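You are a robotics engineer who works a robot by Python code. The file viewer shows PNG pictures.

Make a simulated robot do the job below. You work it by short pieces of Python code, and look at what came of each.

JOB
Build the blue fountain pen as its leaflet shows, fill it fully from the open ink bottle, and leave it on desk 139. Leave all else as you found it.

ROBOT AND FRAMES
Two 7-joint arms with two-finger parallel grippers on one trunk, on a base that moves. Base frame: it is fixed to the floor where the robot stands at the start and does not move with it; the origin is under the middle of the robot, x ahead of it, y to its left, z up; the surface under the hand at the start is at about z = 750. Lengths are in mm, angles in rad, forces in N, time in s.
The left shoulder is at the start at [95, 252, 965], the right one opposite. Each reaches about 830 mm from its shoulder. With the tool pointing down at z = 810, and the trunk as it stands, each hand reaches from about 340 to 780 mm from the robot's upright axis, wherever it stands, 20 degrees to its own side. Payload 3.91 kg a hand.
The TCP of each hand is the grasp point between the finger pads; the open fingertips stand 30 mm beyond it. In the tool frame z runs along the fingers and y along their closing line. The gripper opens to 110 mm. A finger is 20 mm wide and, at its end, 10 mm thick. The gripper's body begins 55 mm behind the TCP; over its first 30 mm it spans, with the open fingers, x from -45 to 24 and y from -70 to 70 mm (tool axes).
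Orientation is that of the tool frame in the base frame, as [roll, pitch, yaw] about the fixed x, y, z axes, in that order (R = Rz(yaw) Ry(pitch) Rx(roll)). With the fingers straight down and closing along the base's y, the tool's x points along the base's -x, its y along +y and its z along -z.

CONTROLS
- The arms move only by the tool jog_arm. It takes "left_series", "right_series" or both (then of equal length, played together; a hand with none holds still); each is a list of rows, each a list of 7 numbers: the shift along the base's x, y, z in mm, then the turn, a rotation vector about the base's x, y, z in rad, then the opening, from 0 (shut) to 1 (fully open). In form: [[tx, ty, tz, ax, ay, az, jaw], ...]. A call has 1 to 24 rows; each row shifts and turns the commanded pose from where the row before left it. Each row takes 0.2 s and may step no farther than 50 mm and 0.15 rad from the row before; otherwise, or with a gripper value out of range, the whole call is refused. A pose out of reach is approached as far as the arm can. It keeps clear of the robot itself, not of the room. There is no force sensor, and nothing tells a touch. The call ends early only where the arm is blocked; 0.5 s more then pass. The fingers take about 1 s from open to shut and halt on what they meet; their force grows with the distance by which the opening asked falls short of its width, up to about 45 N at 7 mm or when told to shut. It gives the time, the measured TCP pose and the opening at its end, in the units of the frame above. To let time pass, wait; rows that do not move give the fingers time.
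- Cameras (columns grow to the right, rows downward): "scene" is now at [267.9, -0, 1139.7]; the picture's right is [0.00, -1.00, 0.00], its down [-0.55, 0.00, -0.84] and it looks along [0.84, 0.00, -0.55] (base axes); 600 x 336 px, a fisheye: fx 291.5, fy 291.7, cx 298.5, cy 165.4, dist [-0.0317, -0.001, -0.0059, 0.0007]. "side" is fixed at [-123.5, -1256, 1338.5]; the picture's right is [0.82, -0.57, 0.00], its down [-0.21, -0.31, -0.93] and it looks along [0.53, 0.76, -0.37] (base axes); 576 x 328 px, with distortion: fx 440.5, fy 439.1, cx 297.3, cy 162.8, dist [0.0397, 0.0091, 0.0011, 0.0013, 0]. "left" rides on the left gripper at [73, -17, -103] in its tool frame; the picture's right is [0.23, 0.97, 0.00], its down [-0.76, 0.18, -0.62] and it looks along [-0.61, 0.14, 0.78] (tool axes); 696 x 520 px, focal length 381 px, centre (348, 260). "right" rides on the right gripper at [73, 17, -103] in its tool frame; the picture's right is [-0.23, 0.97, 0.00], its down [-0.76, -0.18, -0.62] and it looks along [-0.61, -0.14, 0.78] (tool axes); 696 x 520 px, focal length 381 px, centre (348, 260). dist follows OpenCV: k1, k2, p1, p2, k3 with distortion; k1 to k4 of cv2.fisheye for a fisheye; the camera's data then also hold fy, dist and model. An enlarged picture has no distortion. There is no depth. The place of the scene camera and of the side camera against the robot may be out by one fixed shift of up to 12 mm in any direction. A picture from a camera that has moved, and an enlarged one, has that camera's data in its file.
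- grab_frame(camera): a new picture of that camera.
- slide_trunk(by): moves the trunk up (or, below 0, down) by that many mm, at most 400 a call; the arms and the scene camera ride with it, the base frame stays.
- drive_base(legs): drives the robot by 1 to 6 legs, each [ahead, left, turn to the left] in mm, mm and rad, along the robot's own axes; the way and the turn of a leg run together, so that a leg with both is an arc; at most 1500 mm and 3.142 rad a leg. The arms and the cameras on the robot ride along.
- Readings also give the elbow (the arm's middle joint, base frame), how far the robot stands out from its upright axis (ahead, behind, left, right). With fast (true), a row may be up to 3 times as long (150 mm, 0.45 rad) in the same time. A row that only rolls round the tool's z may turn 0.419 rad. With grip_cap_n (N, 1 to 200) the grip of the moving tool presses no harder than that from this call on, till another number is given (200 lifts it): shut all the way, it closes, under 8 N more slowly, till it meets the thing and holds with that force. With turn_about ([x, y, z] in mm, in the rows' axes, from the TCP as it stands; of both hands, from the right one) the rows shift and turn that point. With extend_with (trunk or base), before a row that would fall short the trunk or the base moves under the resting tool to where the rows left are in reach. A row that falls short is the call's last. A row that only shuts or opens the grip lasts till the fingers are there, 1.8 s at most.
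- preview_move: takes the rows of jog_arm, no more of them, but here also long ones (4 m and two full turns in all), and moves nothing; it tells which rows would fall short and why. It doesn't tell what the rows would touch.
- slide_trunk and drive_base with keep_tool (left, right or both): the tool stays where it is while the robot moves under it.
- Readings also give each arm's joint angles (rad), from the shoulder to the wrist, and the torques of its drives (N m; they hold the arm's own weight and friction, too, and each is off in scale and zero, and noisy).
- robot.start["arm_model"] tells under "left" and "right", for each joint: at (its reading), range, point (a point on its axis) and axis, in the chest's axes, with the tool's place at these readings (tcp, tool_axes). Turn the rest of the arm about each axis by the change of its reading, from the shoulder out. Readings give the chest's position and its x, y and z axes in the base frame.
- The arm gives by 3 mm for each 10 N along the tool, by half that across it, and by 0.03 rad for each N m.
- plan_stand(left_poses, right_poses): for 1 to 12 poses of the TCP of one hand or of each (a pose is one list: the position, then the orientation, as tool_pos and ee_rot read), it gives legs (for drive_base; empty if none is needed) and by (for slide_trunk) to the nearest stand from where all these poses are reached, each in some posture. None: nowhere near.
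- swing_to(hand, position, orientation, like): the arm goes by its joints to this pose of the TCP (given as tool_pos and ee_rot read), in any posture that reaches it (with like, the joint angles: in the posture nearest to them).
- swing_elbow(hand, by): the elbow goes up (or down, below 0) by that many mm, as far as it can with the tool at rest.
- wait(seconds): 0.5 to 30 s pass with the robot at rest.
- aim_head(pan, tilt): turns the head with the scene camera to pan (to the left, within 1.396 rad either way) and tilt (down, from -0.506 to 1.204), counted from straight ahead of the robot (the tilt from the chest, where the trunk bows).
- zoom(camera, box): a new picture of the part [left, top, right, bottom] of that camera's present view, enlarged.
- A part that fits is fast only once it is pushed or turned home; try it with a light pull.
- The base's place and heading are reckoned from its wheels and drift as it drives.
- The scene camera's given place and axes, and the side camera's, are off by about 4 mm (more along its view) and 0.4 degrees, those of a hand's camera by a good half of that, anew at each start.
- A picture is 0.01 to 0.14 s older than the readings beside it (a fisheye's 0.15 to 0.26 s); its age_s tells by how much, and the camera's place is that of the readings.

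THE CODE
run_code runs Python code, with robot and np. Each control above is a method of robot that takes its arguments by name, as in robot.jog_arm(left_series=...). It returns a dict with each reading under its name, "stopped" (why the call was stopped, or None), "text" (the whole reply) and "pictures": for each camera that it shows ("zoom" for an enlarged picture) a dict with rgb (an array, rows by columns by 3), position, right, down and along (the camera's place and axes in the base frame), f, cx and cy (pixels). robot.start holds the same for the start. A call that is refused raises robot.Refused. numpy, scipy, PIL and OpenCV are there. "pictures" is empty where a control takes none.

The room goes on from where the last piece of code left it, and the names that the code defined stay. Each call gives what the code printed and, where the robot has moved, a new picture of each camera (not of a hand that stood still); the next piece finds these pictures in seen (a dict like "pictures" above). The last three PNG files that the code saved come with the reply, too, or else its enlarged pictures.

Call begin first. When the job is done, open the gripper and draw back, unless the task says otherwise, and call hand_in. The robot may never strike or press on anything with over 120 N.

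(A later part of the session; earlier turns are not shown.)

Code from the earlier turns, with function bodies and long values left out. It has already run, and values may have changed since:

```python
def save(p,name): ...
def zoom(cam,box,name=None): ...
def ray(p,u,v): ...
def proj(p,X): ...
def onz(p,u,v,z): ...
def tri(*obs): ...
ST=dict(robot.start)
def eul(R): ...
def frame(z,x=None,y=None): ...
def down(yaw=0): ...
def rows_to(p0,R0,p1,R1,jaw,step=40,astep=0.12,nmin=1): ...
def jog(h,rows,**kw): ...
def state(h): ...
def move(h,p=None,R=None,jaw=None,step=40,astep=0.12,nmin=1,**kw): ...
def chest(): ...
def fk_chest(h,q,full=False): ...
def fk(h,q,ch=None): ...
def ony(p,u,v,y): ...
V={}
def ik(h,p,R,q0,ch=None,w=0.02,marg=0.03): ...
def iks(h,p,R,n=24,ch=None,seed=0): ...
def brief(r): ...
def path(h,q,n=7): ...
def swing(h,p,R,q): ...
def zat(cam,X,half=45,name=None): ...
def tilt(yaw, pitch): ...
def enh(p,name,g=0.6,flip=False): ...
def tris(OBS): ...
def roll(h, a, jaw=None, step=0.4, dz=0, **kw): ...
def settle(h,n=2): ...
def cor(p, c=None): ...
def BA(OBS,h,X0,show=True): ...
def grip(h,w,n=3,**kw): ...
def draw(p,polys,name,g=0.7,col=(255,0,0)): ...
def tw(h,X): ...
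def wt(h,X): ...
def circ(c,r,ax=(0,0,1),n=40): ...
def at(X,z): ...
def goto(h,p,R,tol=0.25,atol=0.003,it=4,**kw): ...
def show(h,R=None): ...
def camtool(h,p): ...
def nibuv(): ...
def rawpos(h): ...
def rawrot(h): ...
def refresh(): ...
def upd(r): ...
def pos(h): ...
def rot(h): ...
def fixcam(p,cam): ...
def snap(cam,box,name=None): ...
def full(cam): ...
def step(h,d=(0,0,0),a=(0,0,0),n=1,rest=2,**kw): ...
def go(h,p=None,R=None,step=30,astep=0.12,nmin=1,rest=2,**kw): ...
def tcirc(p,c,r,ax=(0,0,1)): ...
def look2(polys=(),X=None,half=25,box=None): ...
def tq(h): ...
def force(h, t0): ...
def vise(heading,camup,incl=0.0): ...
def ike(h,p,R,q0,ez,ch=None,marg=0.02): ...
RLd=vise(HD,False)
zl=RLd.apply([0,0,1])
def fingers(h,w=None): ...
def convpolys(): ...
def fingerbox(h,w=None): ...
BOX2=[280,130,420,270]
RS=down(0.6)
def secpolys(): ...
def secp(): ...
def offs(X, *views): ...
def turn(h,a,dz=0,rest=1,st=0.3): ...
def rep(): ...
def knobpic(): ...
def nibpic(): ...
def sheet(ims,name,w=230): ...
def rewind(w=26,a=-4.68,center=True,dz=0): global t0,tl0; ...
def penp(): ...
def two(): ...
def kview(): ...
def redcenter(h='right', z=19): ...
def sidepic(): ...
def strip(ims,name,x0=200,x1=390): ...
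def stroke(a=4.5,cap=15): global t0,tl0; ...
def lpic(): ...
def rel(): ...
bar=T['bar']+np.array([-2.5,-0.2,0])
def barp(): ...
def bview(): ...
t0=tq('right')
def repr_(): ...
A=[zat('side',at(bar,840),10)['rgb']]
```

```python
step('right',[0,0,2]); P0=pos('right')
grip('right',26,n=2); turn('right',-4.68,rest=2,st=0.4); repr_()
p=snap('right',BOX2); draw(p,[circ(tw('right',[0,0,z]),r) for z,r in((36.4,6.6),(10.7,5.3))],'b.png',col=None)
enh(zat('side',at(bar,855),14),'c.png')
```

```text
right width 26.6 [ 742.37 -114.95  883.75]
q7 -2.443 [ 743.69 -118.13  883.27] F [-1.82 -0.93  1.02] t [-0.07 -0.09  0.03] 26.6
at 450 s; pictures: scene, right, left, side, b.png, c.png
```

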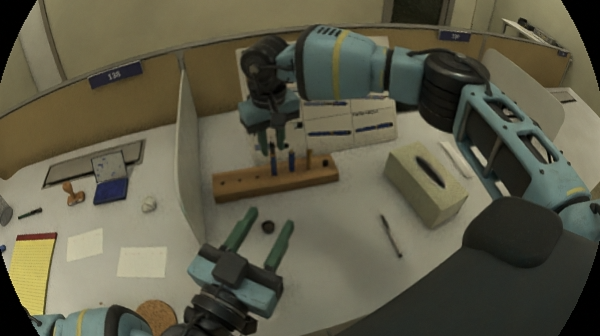

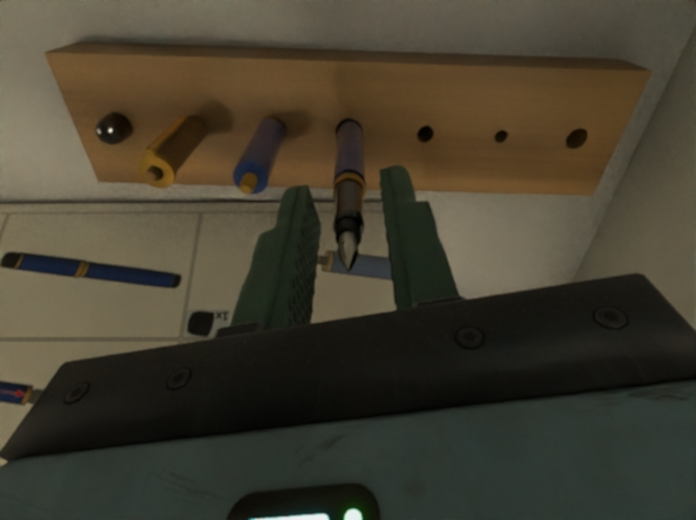

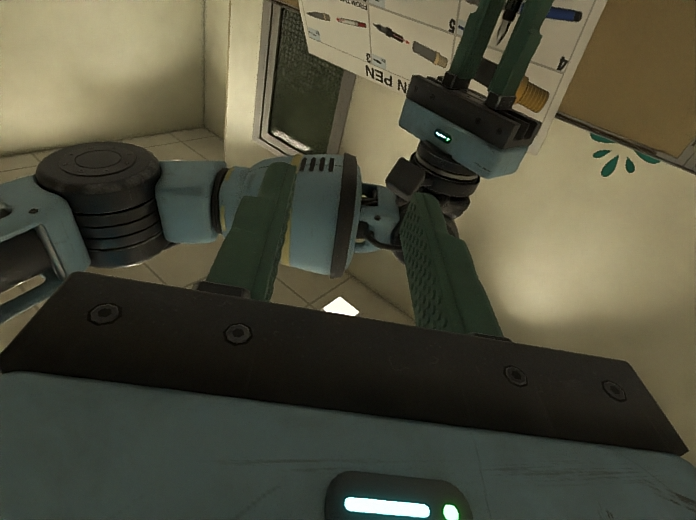

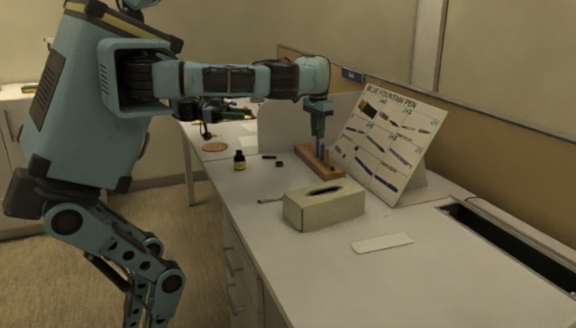

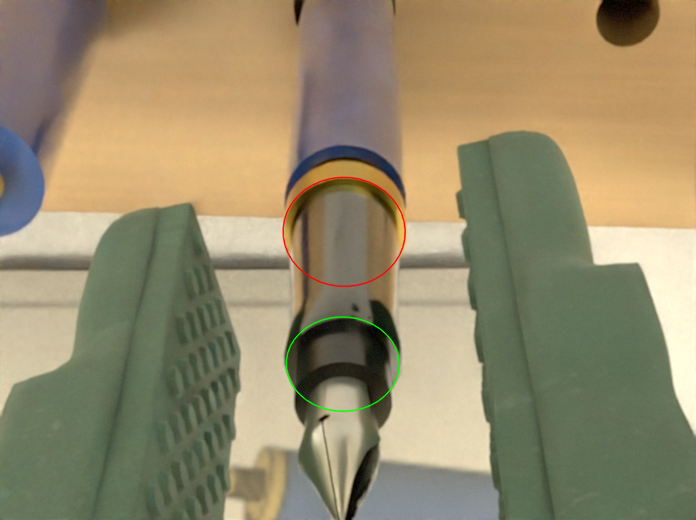

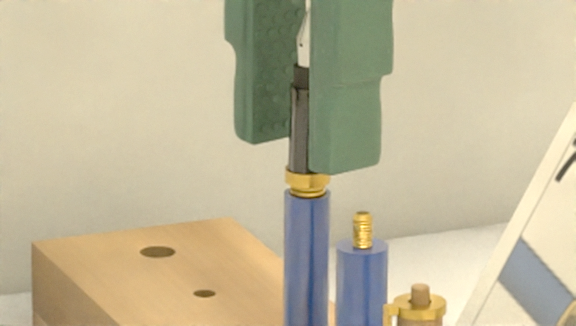

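```python
t0=tq('right'); grip('right',0,n=2,grip_cap_n=38)
step('right',[0,0,-3]); repr_()
A=[zat('side',at(bar,840),10)['rgb']]
for i in range(6):
    turn('right',0.78,dz=0.2); repr_()
    if i%2: A.append(zat('side',at(bar,840),10)['rgb'])
strip(A,'a.png',200,430)
```

```text
right width 10.7 [ 743.93 -117.76  883.94]
q7 -2.443 [ 743.45 -117.06  883.2 ] F [1.4  0.31 3.61] t [ 0.03 -0.12 -0.03] 10.7
q7 -1.676 [ 743.87 -117.28  882.63] F [-0.52  0.07  4.51] t [-0.12 -0.19  0.02] 10.7
q7 -0.888 [ 744.01 -117.4   882.81] F [1.38 0.   4.56] t [ 0.05 -0.05  0.03] 10.7
q7 -0.11 [ 742.54 -115.37  882.31] F [4.59 0.31 3.57] t [ 0.11 -0.07  0.  ] 10.7
q7 0.665 [ 742.42 -115.94  881.76] F [1.14 0.15 5.74] t [-0.14 -0.21 -0.02] 10.7
q7 1.447 [ 742.78 -116.75  881.71] F [0.76 0.01 5.97] t [-0.23 -0.21 -0.02] 10.7
q7 2.238 [ 742.3  -116.89  881.66] F [7.12 1.96 2.08] t [-0.08 -0.01  0.03] 10.7
at 458 s; pictures: scene, right, left, side, a.png
```

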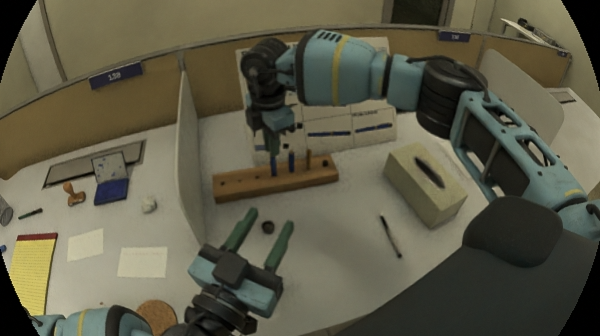

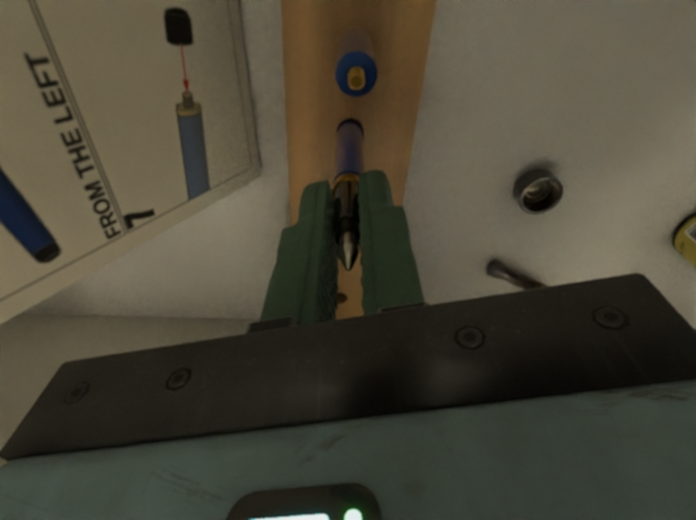

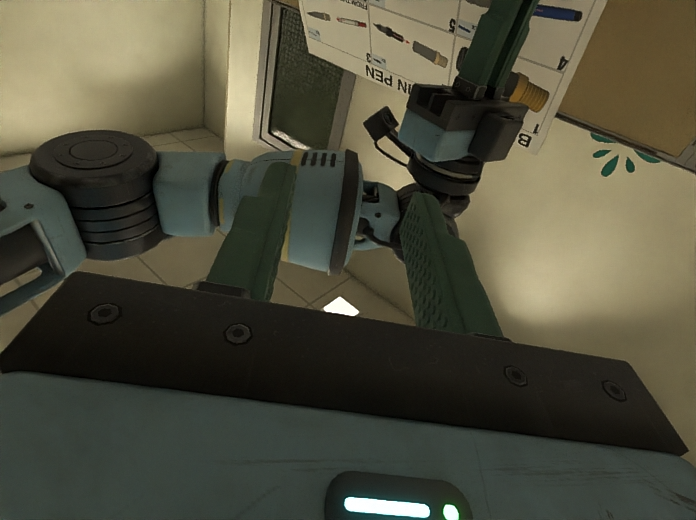

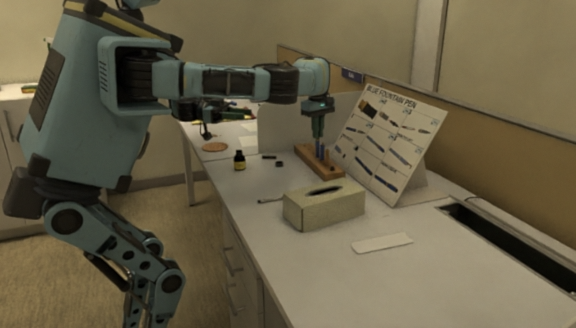

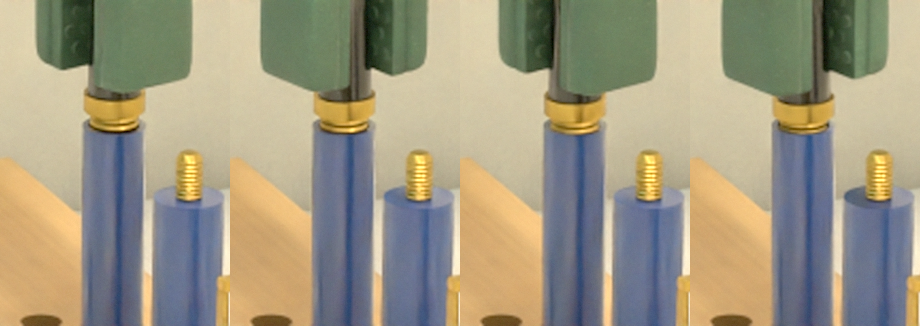

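```python
step('right',[0,0,34],n=10); repr_()
step('right',[0,0,40],n=4)
enh(zat('side',tw('right',[0,0,80]),28),'a.png')
go('right',[680,-105,1010],None,step=20)
turn('right',-2.5,st=0.25); turn('right',-2.5,st=0.25)
Wp=np.array([560,-60,947.])
go('right',Wp+[0,0,62],RS,step=20); state('right')
r=upd(robot.aim_head(pan=-0.6,tilt=0.9))
go('left',Wp-zl*55,RLd)
p=zat('left',tw('right',[0,0,75]),110); draw(p,[circ(tw('right',[0,0,z]),r) for z,r in((42.3,6.5),(126,6))]+fingerbox('left'),'b.png',0.6,col=None)
```

```text
q7 2.246 [ 740.73 -115.47  913.9 ] F [ 4.2   1.48 -1.75] t [-0.03 -0.06 -0.02] 10.7
right at [ 678.99 -105.4  1009.4 ] err [-1.01 -0.4  -0.6 ] [-0.0003, 0.0019, -0.0002] raw [ 0.61  0.1  -1.2 ] w 10.7
right at [ 560.8   -58.35 1008.07] err [ 0.8   1.65 -0.93] [-0.0019, -0.0068, -0.0044] raw [ 0.4   0.15 -0.77] w 10.7
right [ 560.8   -58.35 1008.07] [-3.138, 0.004, -2.548] w 10.7 q [2.077, 0.703, -1.374, 2.016, -1.47, 1.754, -2.417] elb [454.7, -345.0, 1138.3]
left at [524.7  -17.06 947.05] err [-1.12 -0.14  0.05] [0.0005, 0.0011, -0.0015] raw [ 1.3  -0.74 -0.15] w 45.3
at 472 s; pictures: scene, right, left, side, a.png, b.png
```

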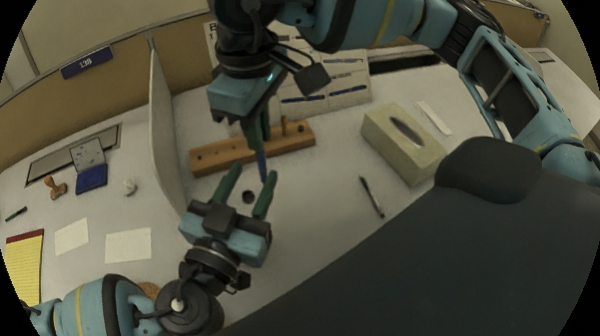

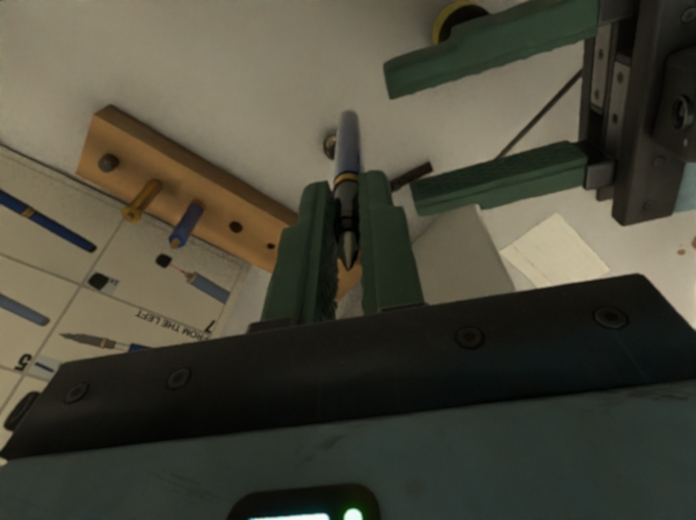

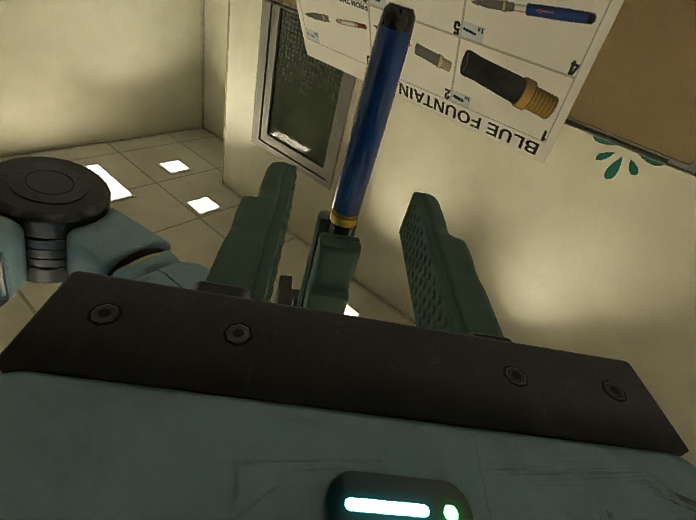

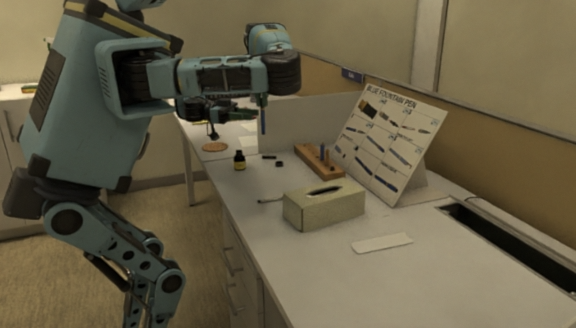

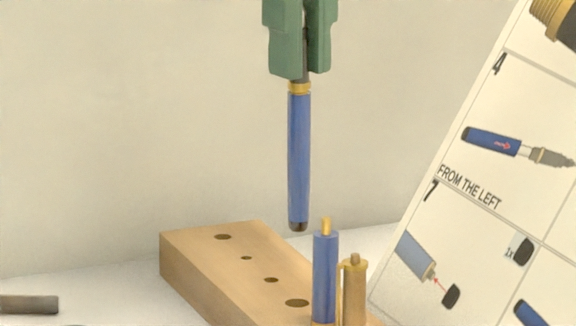

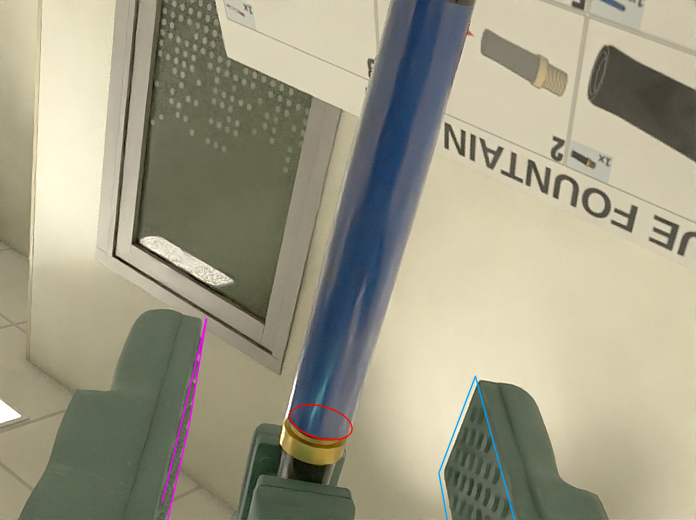

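```python
G=tw('right',[0,0,62])
go('left',G-zl*15,RLd,step=15); print(wt('left',tw('right',[0,0,62])))
p=snap('left',[260,80,460,300]); draw(p,[[tw('left',[-30,0,15]),tw('left',[60,0,15])],[tw('right',[0,0,30]),tw('right',[0,0,120])]]+fingerbox('left'),'a.png',0.6,col=None)
p=snap('right',[260,80,460,230]); draw(p,fingerbox('left'),'b.png',col=None)
```

```text
left at [553.04 -45.23 946.68] err [1.19 1.38 0.33] [0.0008, 0.0003, 0.0008] raw [ 0.76  0.03 -0.38] w 45.3
[ 0.73 -1.88 15.28]
at 473 s; pictures: scene, left, side, a.png, b.png
```

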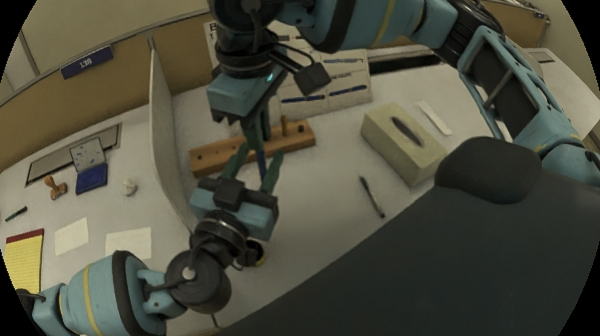

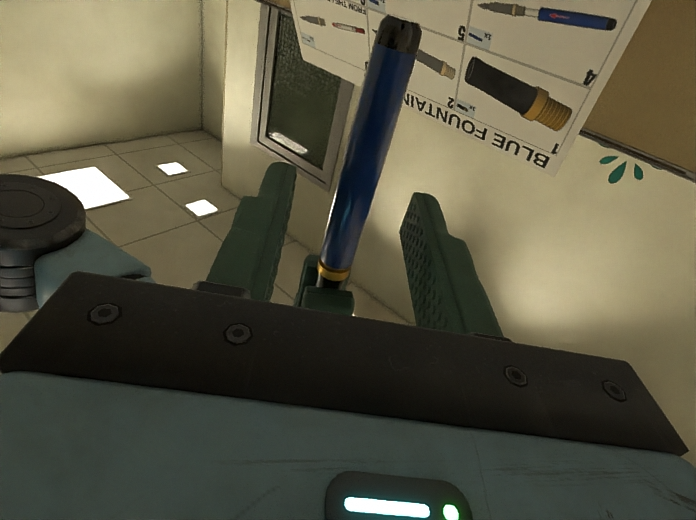

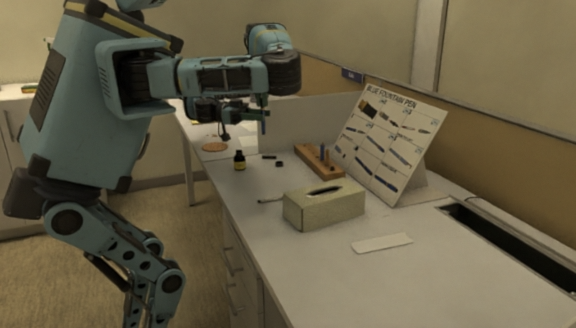

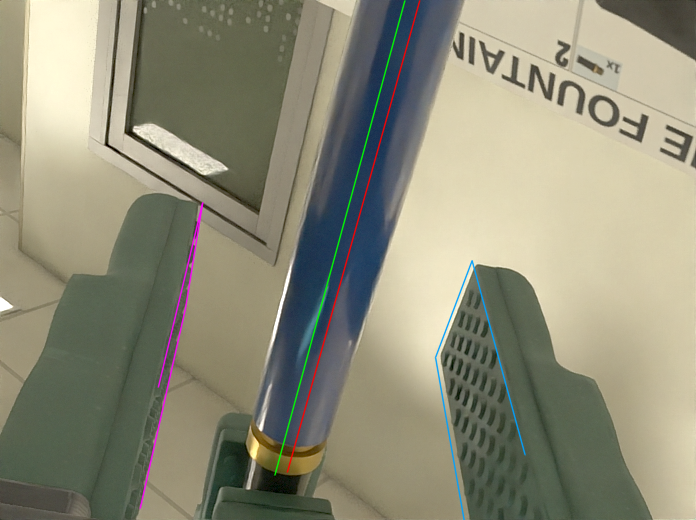

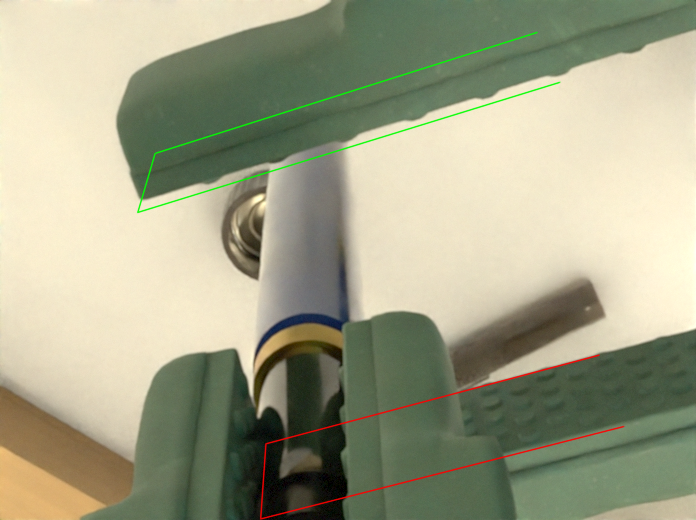

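```python
step('left',RLd.apply([0,-1.4,0]))
t0=tq('right'); tl0=tq('left')
grip('left',22,n=1); grip('left',0,n=2,grip_cap_n=42)
BT=wt('left',tw('right',[0,0,42.3])); print('barrel top in left',BT); BT[1]=0
def rel(): return tw('right',[0,0,42.3])-tw('left',BT)
def sidej(): return zat('side',tw('left',BT),9)['rgb']
grip('right',0,n=1,grip_cap_n=28); rep()
A=[sidej()];B=[nibpic()]
for i in range(6):
    turn('right',0.78,dz=0.2); rep(); A.append(sidej()); B.append(nibpic())
strip(A,'a.png',190,360); sheet([B],'b.png',170)
```

```text
left width 22.7 [552.29 -46.32 947.12]
left width 12.7 [552.29 -46.32 947.12]
barrel top in left [-18.39  -0.66  15.28]
right width 10.8 [ 560.61  -59.05 1006.97]
q7 -2.419 rel [-0.61 -0.58 -0.46] F [ 0.41 -0.32  0.25] FL [-0.92 -3.5  -0.3 ] t7 [ 0.2   0.3  -0.02] tl [-0.83 -0.41  0.  ] 10.8 12.7
q7 -1.648 rel [-0.64  0.64 -0.71] F [ 1.23  2.05 -0.53] FL [-0.26 -3.19  0.57] t7 [0.13 0.38 0.04] tl [-0.52 -0.48 -0.09] 10.8 12.7
q7 -0.862 rel [-0.72  0.64 -0.68] F [-0.26  0.44 -1.03] FL [-0.28 -5.2   1.87] t7 [ 0.24  0.43 -0.04] tl [-0.58 -0.41 -0.03] 10.8 12.7
q7 -0.091 rel [ 0.96  0.54 -0.73] F [ 0.73  2.23 -3.33] FL [-1.07 -5.68  1.58] t7 [0.42 0.76 0.  ] tl [-0.21 -0.79 -0.05] 10.8 12.7
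q7 0.688 rel [ 0.82  0.48 -0.71] F [-0.84  0.34 -0.01] FL [-2.55 -4.38  1.7 ] t7 [0.42 0.86 0.  ] tl [-0.53 -0.83  0.  ] 10.8 12.7
q7 1.464 rel [ 0.09  0.31 -0.45] F [ 0.53 -0.97  1.41] FL [-2.56 -5.13  0.72] t7 [0.72 0.65 0.02] tl [-0.69 -0.84  0.05] 10.8 12.7
q7 2.241 rel [-0.04  0.26 -1.45] F [ 1.05  2.08 -1.62] FL [-1.84 -5.5   0.61] t7 [0.41 0.75 0.02] tl [-0.48 -0.9  -0.06] 10.8 12.7
at 482 s; pictures: scene, right, left, side, a.png, b.png
```

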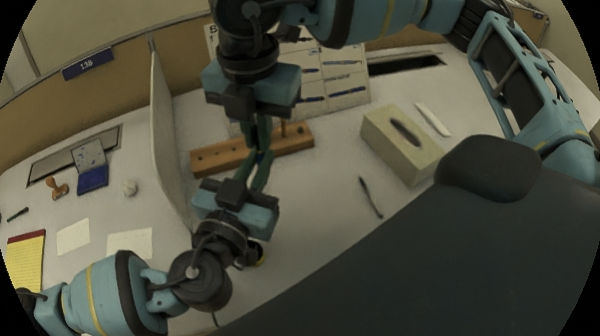

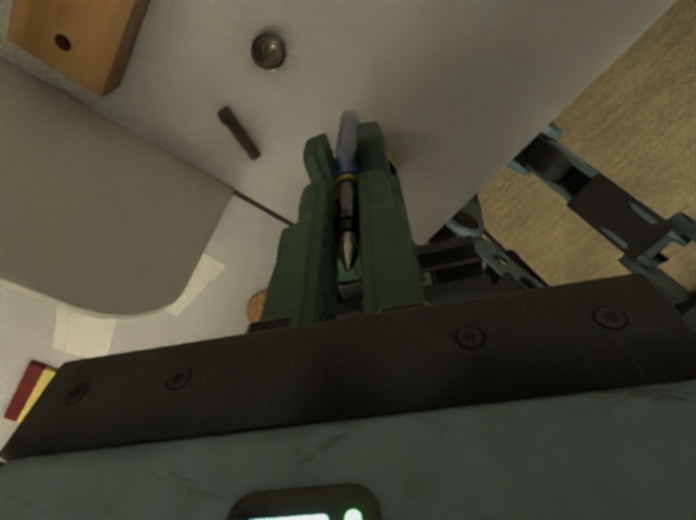

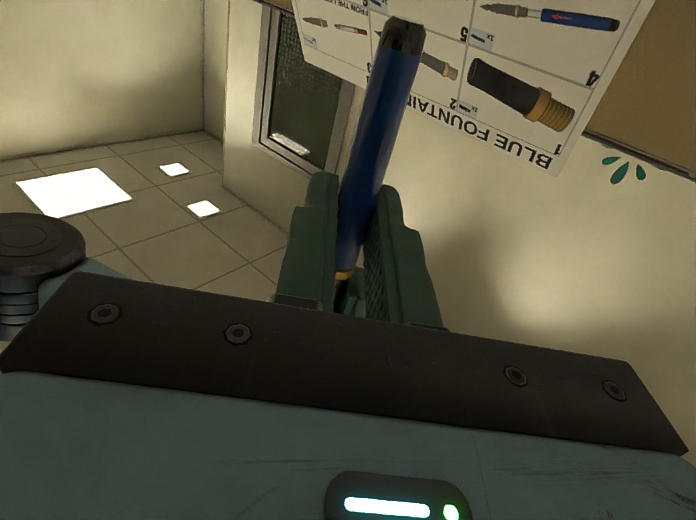

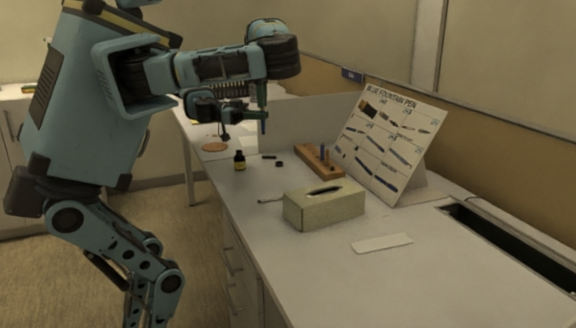

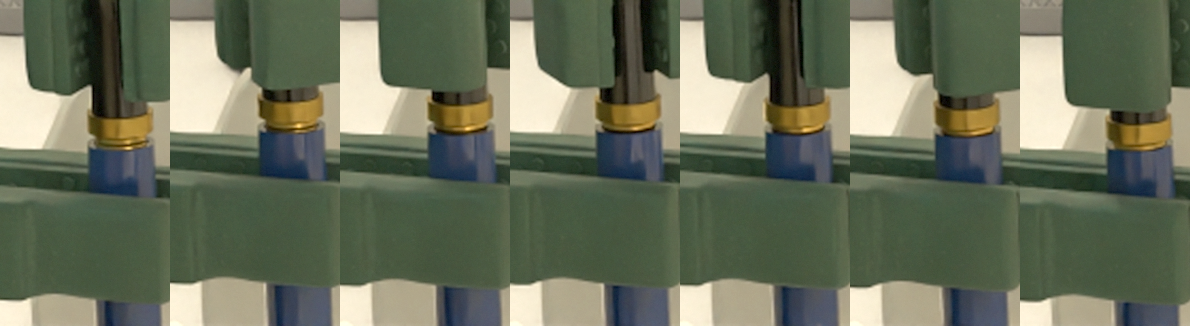

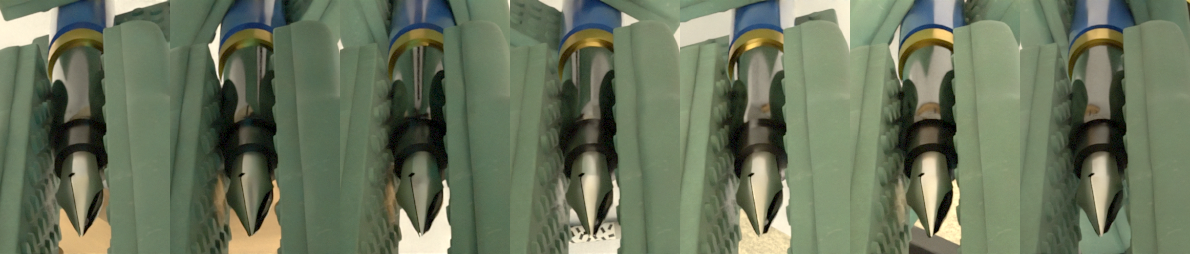

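```python
grip('right',26,n=2); turn('right',-4.68,rest=2,st=0.4); t0=tq('right'); tl0=tq('left'); rep()
p=snap('right',BOX2); draw(p,[circ(tw('right',[0,0,z]),r) for z,r in((36.4,6.6),(10.7,5.3))],'a.png',col=None)
turn('right',1.57,rest=2,st=0.4); rep()
p=snap('right',BOX2); draw(p,[circ(tw('right',[0,0,z]),r) for z,r in((36.4,6.6),(10.7,5.3))],'b.png',col=None)
```

```text
right width 25.6 [ 560.49  -60.85 1006.55]
q7 -2.426 rel [-1.01 -1.31 -0.89] F [0. 0. 0.] FL [0. 0. 0.] t7 [-0.03 -0.03  0.03] tl [-0.96  0.   -0.08] 25.6 12.7
q7 -0.859 rel [-2.27 -1.53 -1.6 ] F [ 2.19  2.41 -1.37] FL [ 1.06 -1.07  0.24] t7 [-0.04 -0.14 -0.06] tl [-0.95 -0.05 -0.1 ] 25.6 12.7
at 487 s; pictures: scene, right, left, side, a.png, b.png
```

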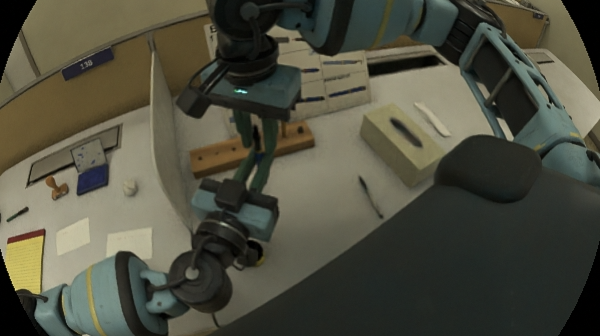

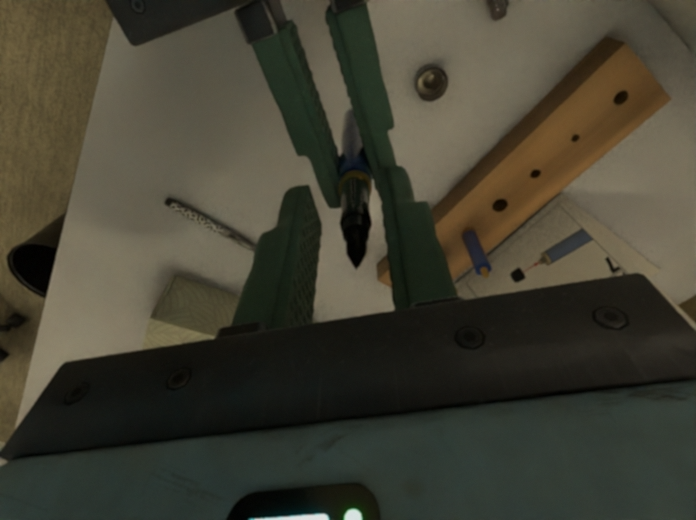

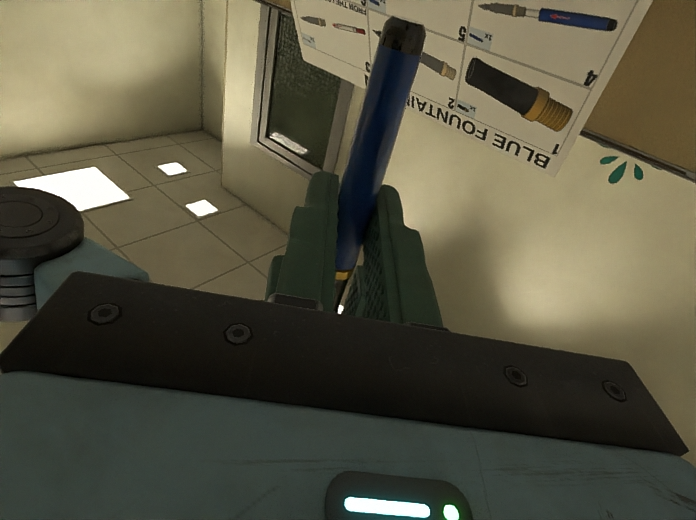

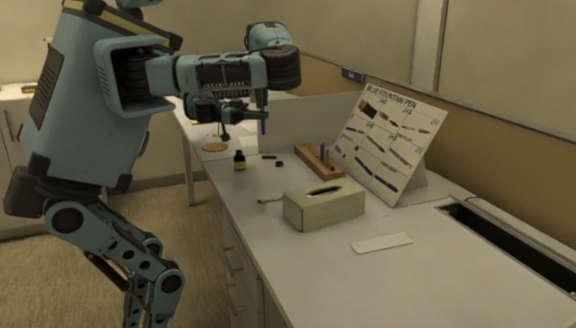

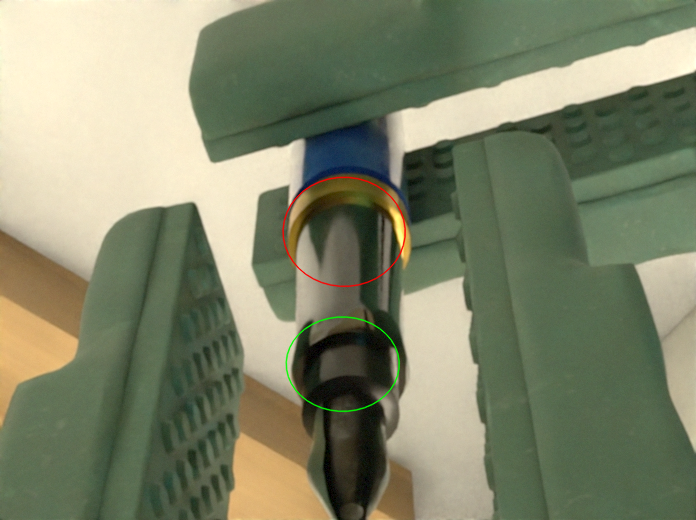

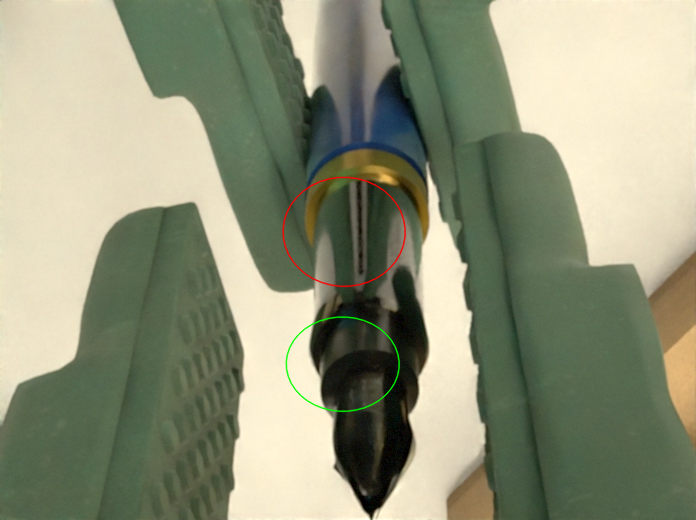

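```python
step('right',rot('right').apply([0.6,2.4,-0.7])); t0=tq('right'); tl0=tq('left')
grip('right',0,n=2,grip_cap_n=30); rep()
A=[sidej()];B=[nibpic()]
for i in range(6):
    turn('right',0.55,dz=0.12); rep(); A.append(sidej()); B.append(nibpic())
strip(A,'a.png',190,360); sheet([B],'b.png',170)
```

```text
right width 10.3 [ 561.53  -58.31 1007.49]
q7 -0.862 rel [0.24 0.77 0.05] F [-0.3   0.03  0.74] FL [ 1.51 -1.59 -0.54] t7 [-0.01 -0.1  -0.03] tl [-0.92 -0.06 -0.09] 10.3 12.7
q7 -0.309 rel [1.31 1.33 0.2 ] F [-1.15 -0.66  2.06] FL [-1.44  2.53  0.66] t7 [-0.06 -0.14 -0.07] tl [-0.9  -0.06 -0.08] 10.3 12.7
q7 0.243 rel [ 1.28  1.   -0.01] F [ 0.07 -1.7   0.82] FL [-1.05  0.12  0.21] t7 [ 0.24 -0.09  0.02] tl [-0.94 -0.08 -0.03] 10.3 12.7
q7 0.782 rel [ 0.28  0.32 -0.2 ] F [-0.71 -0.74  2.04] FL [-1.99 -1.15 -0.27] t7 [ 0.28  0.23 -0.06] tl [-1.03 -0.32  0.05] 10.3 12.7
q7 1.335 rel [0.78 0.73 0.14] F [-1.21 -1.78  1.66] FL [-1.35  0.33 -0.39] t7 [ 0.33 -0.11 -0.07] tl [-0.81 -0.32 -0.06] 10.3 12.7
q7 1.878 rel [1.35 0.8  0.07] F [-0.19 -2.59  0.8 ] FL [-0.07 -1.39 -0.2 ] t7 [ 0.13 -0.13  0.01] tl [-0.94 -0.06 -0.03] 10.3 12.7
q7 2.428 rel [ 0.71  0.39 -1.91] F [-2.86 -3.49  1.62] FL [0.61 0.97 0.32] t7 [ 0.02 -0.39 -0.07] tl [-1.06  0.27 -0.1 ] 10.3 12.7
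at 495 s; pictures: scene, right, left, side, a.png, b.png
```

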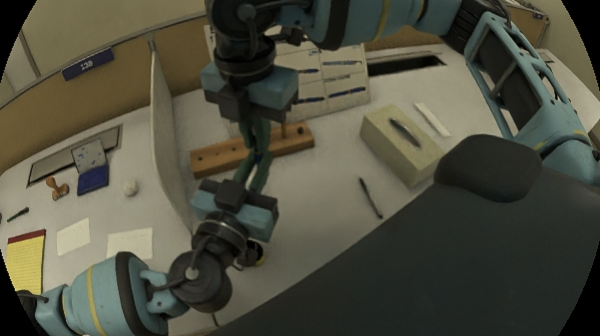

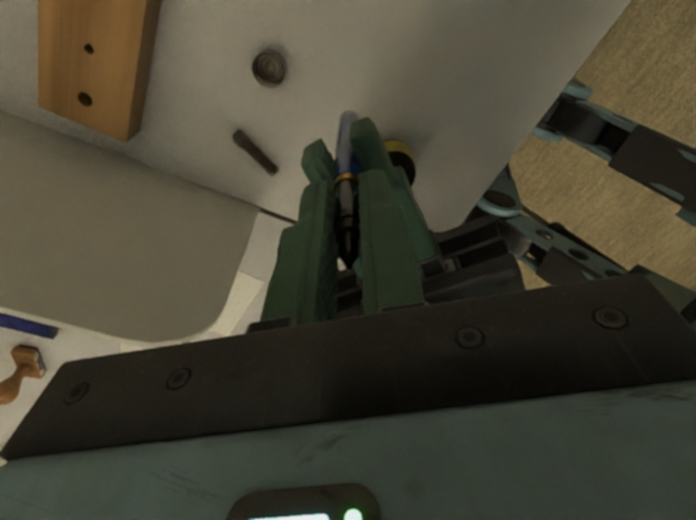

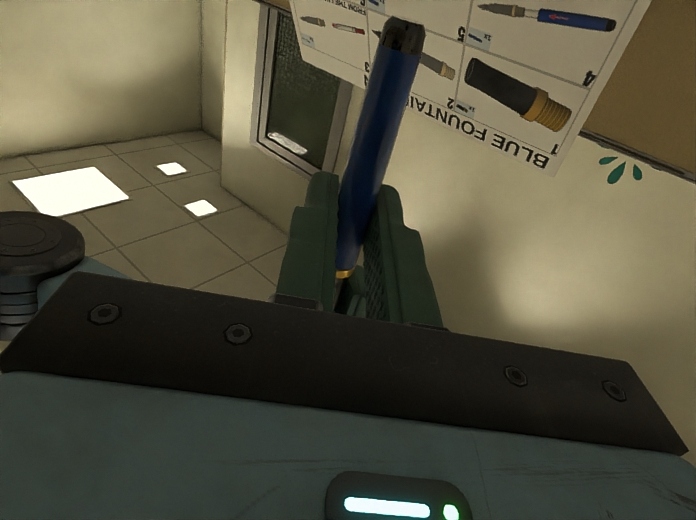

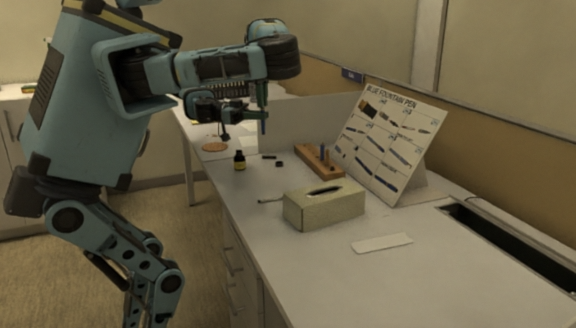

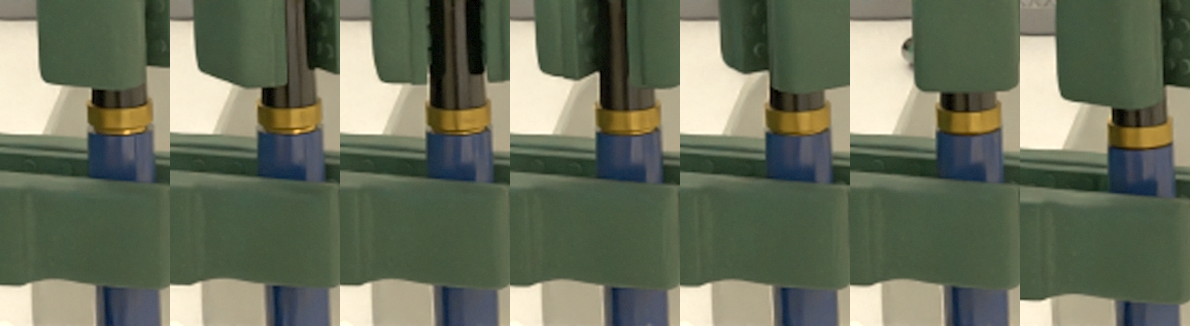

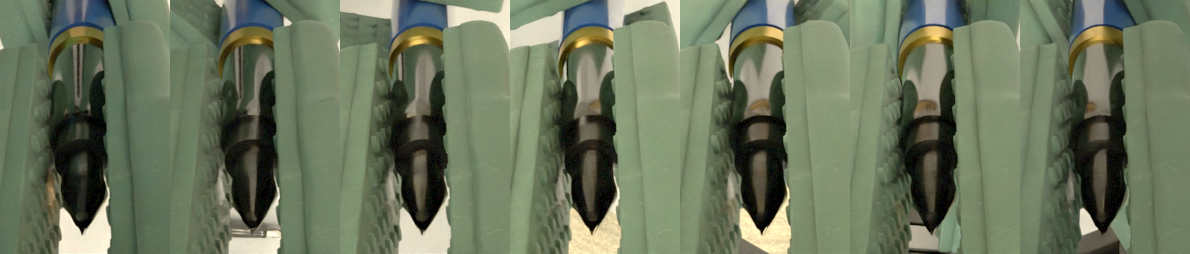

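```python
grip('right',26,n=2); turn('right',-3.6,rest=2,st=0.4); t0=tq('right'); tl0=tq('left'); rep()
d=np.array([0.5,0.5,-0.5])-rel(); step('right',d*0.7); t0=tq('right'); tl0=tq('left')
grip('right',0,n=2,grip_cap_n=32); rep()
A=[sidej()];B=[nibpic()]
for i in range(6):
    turn('right',0.3,dz=0.05); rep(); A.append(sidej()); B.append(nibpic())
strip(A,'a.png',190,360); sheet([B],'b.png',170)
```

```text
right width 25.4 [ 561.93  -57.21 1006.19]
q7 -1.157 rel [ 0.54  0.63 -1.22] F [0. 0. 0.] FL [0. 0. 0.] t7 [ 0.04 -0.02  0.03] tl [-0.9  -0.03 -0.06] 25.4 12.7
right width 10.3 [ 561.7   -58.38 1005.71]
q7 -1.154 rel [-0.05  0.24  0.  ] F [-0.31  1.34  0.19] FL [-0.81  2.34 -0.22] t7 [-0.06 -0.22 -0.03] tl [-0.94  0.08 -0.11] 10.3 12.7
q7 -0.86 rel [ 0.07  0.84 -0.35] F [-1.32 -0.24 -0.58] FL [ 1.34 -1.97 -1.14] t7 [-0.25 -0.17 -0.05] tl [-0.99  0.07 -0.14] 10.4 12.7
q7 -0.56 rel [ 0.44  1.15 -0.78] F [ 0.24  1.46 -0.65] FL [ 0.32 -1.12 -0.5 ] t7 [-0.17 -0.18 -0.02] tl [-0.93  0.03 -0.13] 10.4 12.7
q7 -0.26 rel [ 0.05  0.58 -0.26] F [0.16 1.28 0.69] FL [-0.18 -1.07 -0.79] t7 [-0.09 -0.05  0.01] tl [-1.01 -0.03 -0.08] 10.4 12.7
q7 0.04 rel [ 0.18  0.84 -0.56] F [ 1.63  2.48 -1.14] FL [-0.87 -0.68  0.  ] t7 [-0.03 -0.12 -0.03] tl [-0.92 -0.07 -0.06] 10.4 12.7
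q7 0.33 rel [ 1.15  0.87 -1.39] F [-0.27  1.26  0.79] FL [0.07 2.6  0.31] t7 [-0.11 -0.24 -0.02] tl [-0.92  0.03 -0.16] 10.4 12.7
q7 0.634 rel [ 1.24  1.36 -1.15] F [ 0.69  2.   -0.73] FL [-0.45 -0.34 -0.08] t7 [ 0.   -0.13  0.09] tl [-1.06 -0.17 -0.13] 10.3 12.7
at 504 s; pictures: scene, right, left, side, a.png, b.png
```

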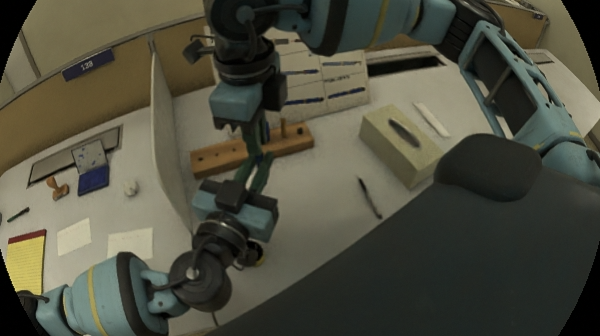

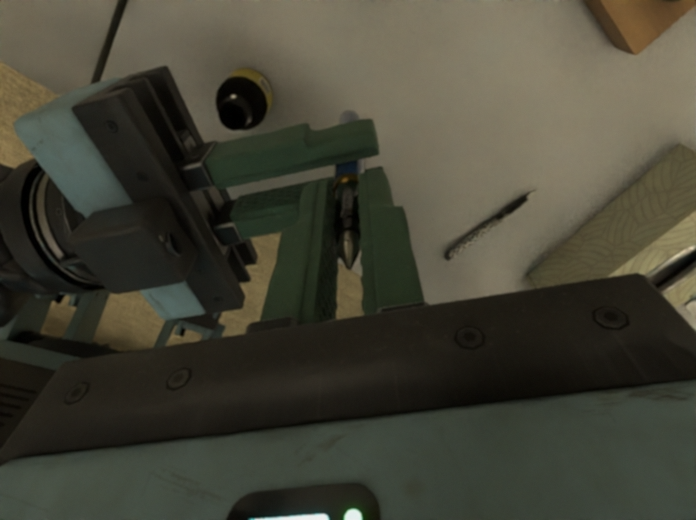

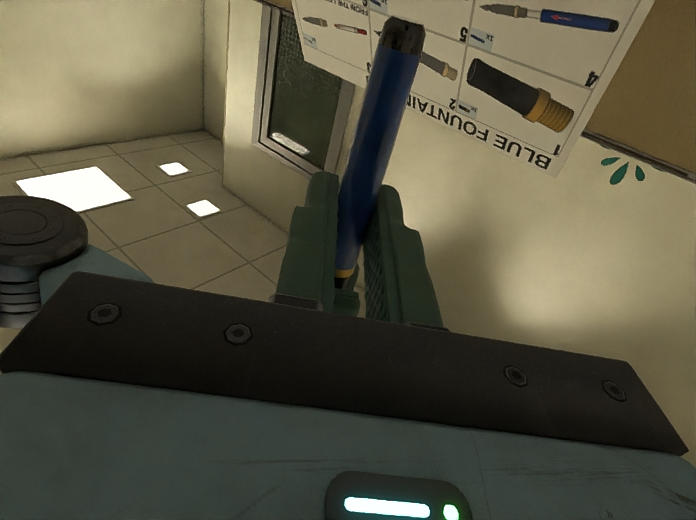

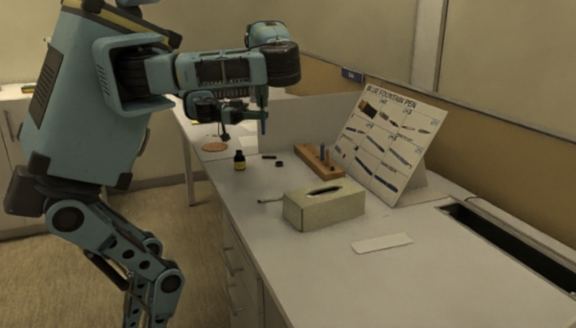

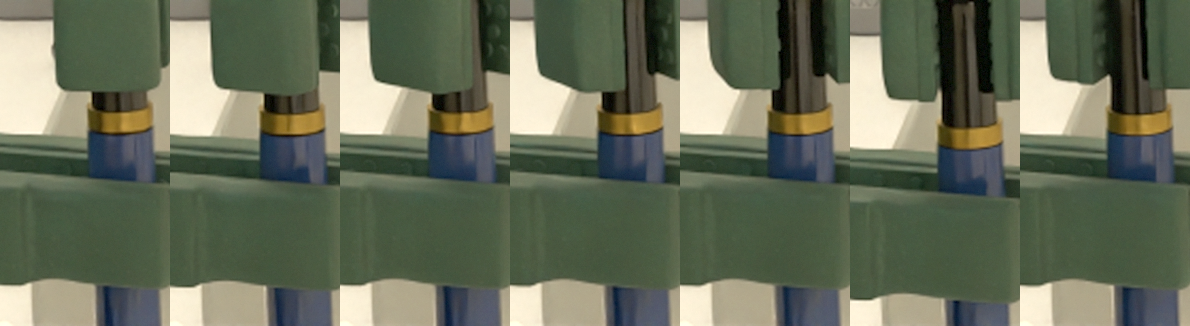

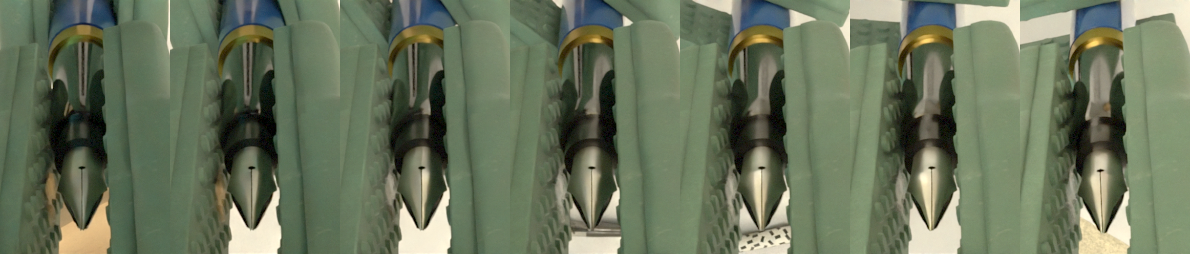

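```python
A=[sidej()];B=[nibpic()]
for i in range(3):
    turn('right',0.22); rep(); A.append(sidej()); B.append(nibpic())
strip(A,'a.png',190,360); sheet([B],'b.png',220)
```

```text
q7 0.852 rel [ 0.95  0.49 -0.44] F [-0.11  1.68 -0.11] FL [-1.9   1.2   0.16] t7 [ 0.13 -0.13  0.08] tl [-0.96 -0.4  -0.06] 10.4 12.7
q7 1.07 rel [ 1.58  0.02 -0.81] F [-1.68 -0.74  0.44] FL [-0.81 -1.07 -1.34] t7 [0.15 0.   0.11] tl [-0.89 -0.35 -0.1 ] 10.5 12.7
q7 1.292 rel [ 2.27  1.28 -0.25] F [-2.18 -0.9   0.84] FL [-0.69  1.23  0.11] t7 [ 0.08 -0.14  0.08] tl [-1.02 -0.1  -0.02] 10.0 12.7
at 505 s; pictures: scene, right, left, side, a.png, b.png
```

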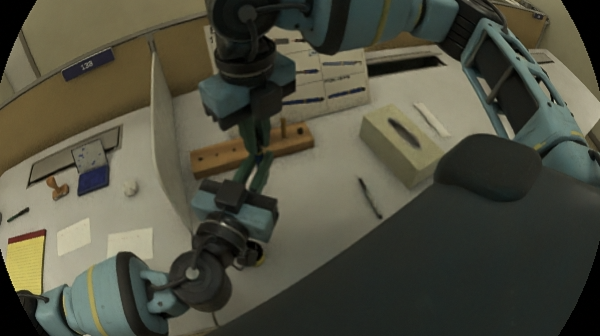

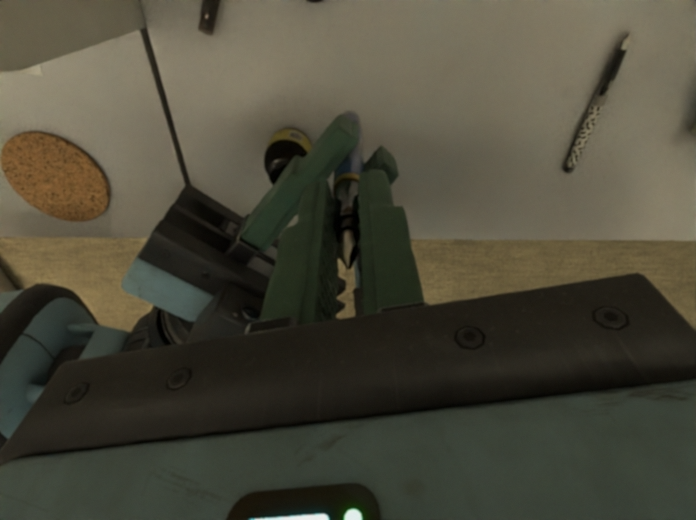

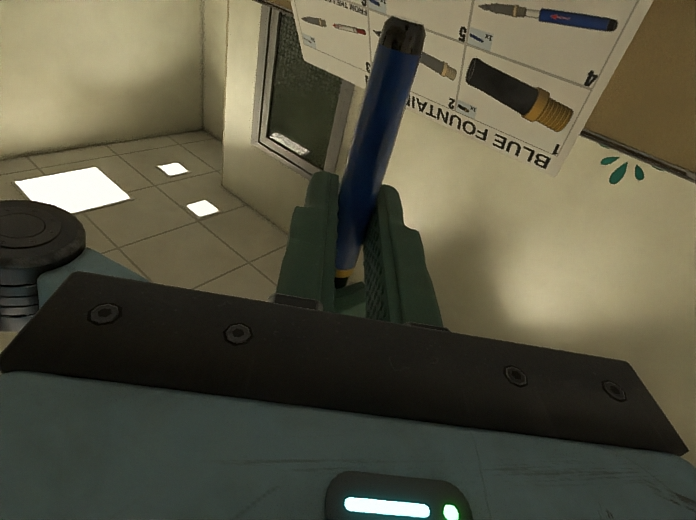

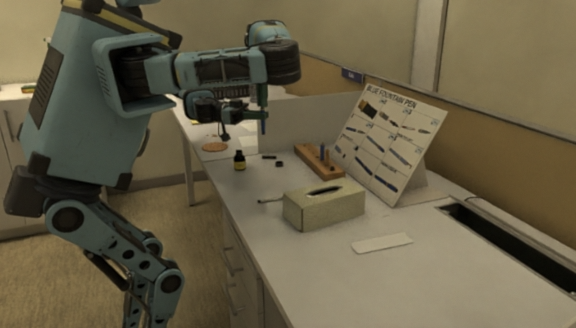

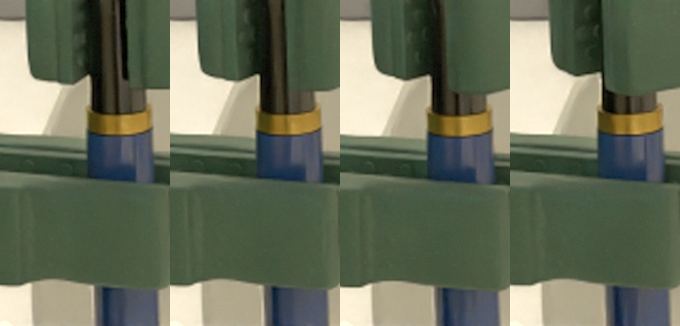

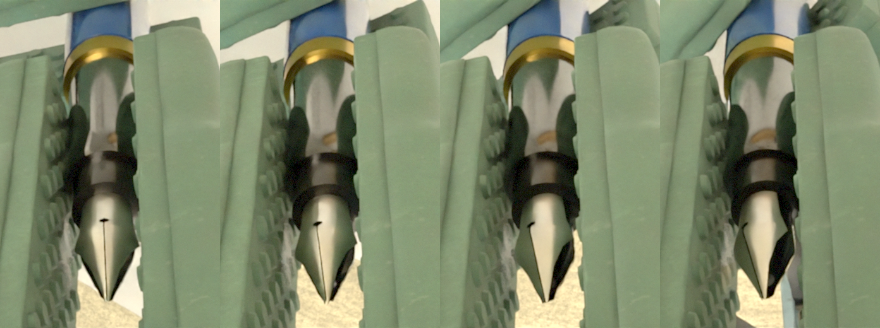

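```python
grip('right',32,n=2); step('right',[0,0,75],n=4)
RC=down(-1.82)
go('right',[660,-130,1050],None); turn('right',-1.0,st=0.3)
cap=np.array([730.5,-156.1,829]); peg=np.array([719.8,-196.1,829]); fin=np.array([709,-236,791.])
go('right',[722,-175,950],RC); go('right',[722,-175,905],RC,step=15); state('right')
r=upd(robot.aim_head(pan=-0.6,tilt=0.75))
V['z1']=zat('right',(cap+peg)/2,75); enh(V['z1'],'a.png'); V['z2']=zat('right',(fin+peg)/2,55); enh(V['z2'],'b.png')
V['z3']=zat('side',peg-[0,0,15],22); enh(V['z3'],'c.png')
```

```text
right width 31.3 [ 562.85  -57.72 1006.48]
right at [ 663.26 -128.77 1051.03] err [3.26 1.23 1.03] [0.0004, 0.0048, -0.0002] raw [ 1.24  0.77 -1.73] w 31.3
right at [ 720.69 -175.15  952.46] err [-1.31 -0.15  2.46] [0.0013, 0.0004, -0.0031] raw [-0.49 -0.05 -0.26] w 31.3
right at [ 720.94 -174.05  903.23] err [-1.06  0.95 -1.77] [0.0004, 0.0012, -0.0013] raw [ 0.76 -1.35  0.27] w 31.3
right [ 720.94 -174.05  903.23] [-3.139, 0.0, 1.319] w 31.3 q [1.953, 0.684, -1.51, 1.342, -1.644, 1.552, -0.667] elb [457.4, -340.2, 1103.3]
at 514 s; pictures: scene, right, left, side, a.png, b.png, c.png
```

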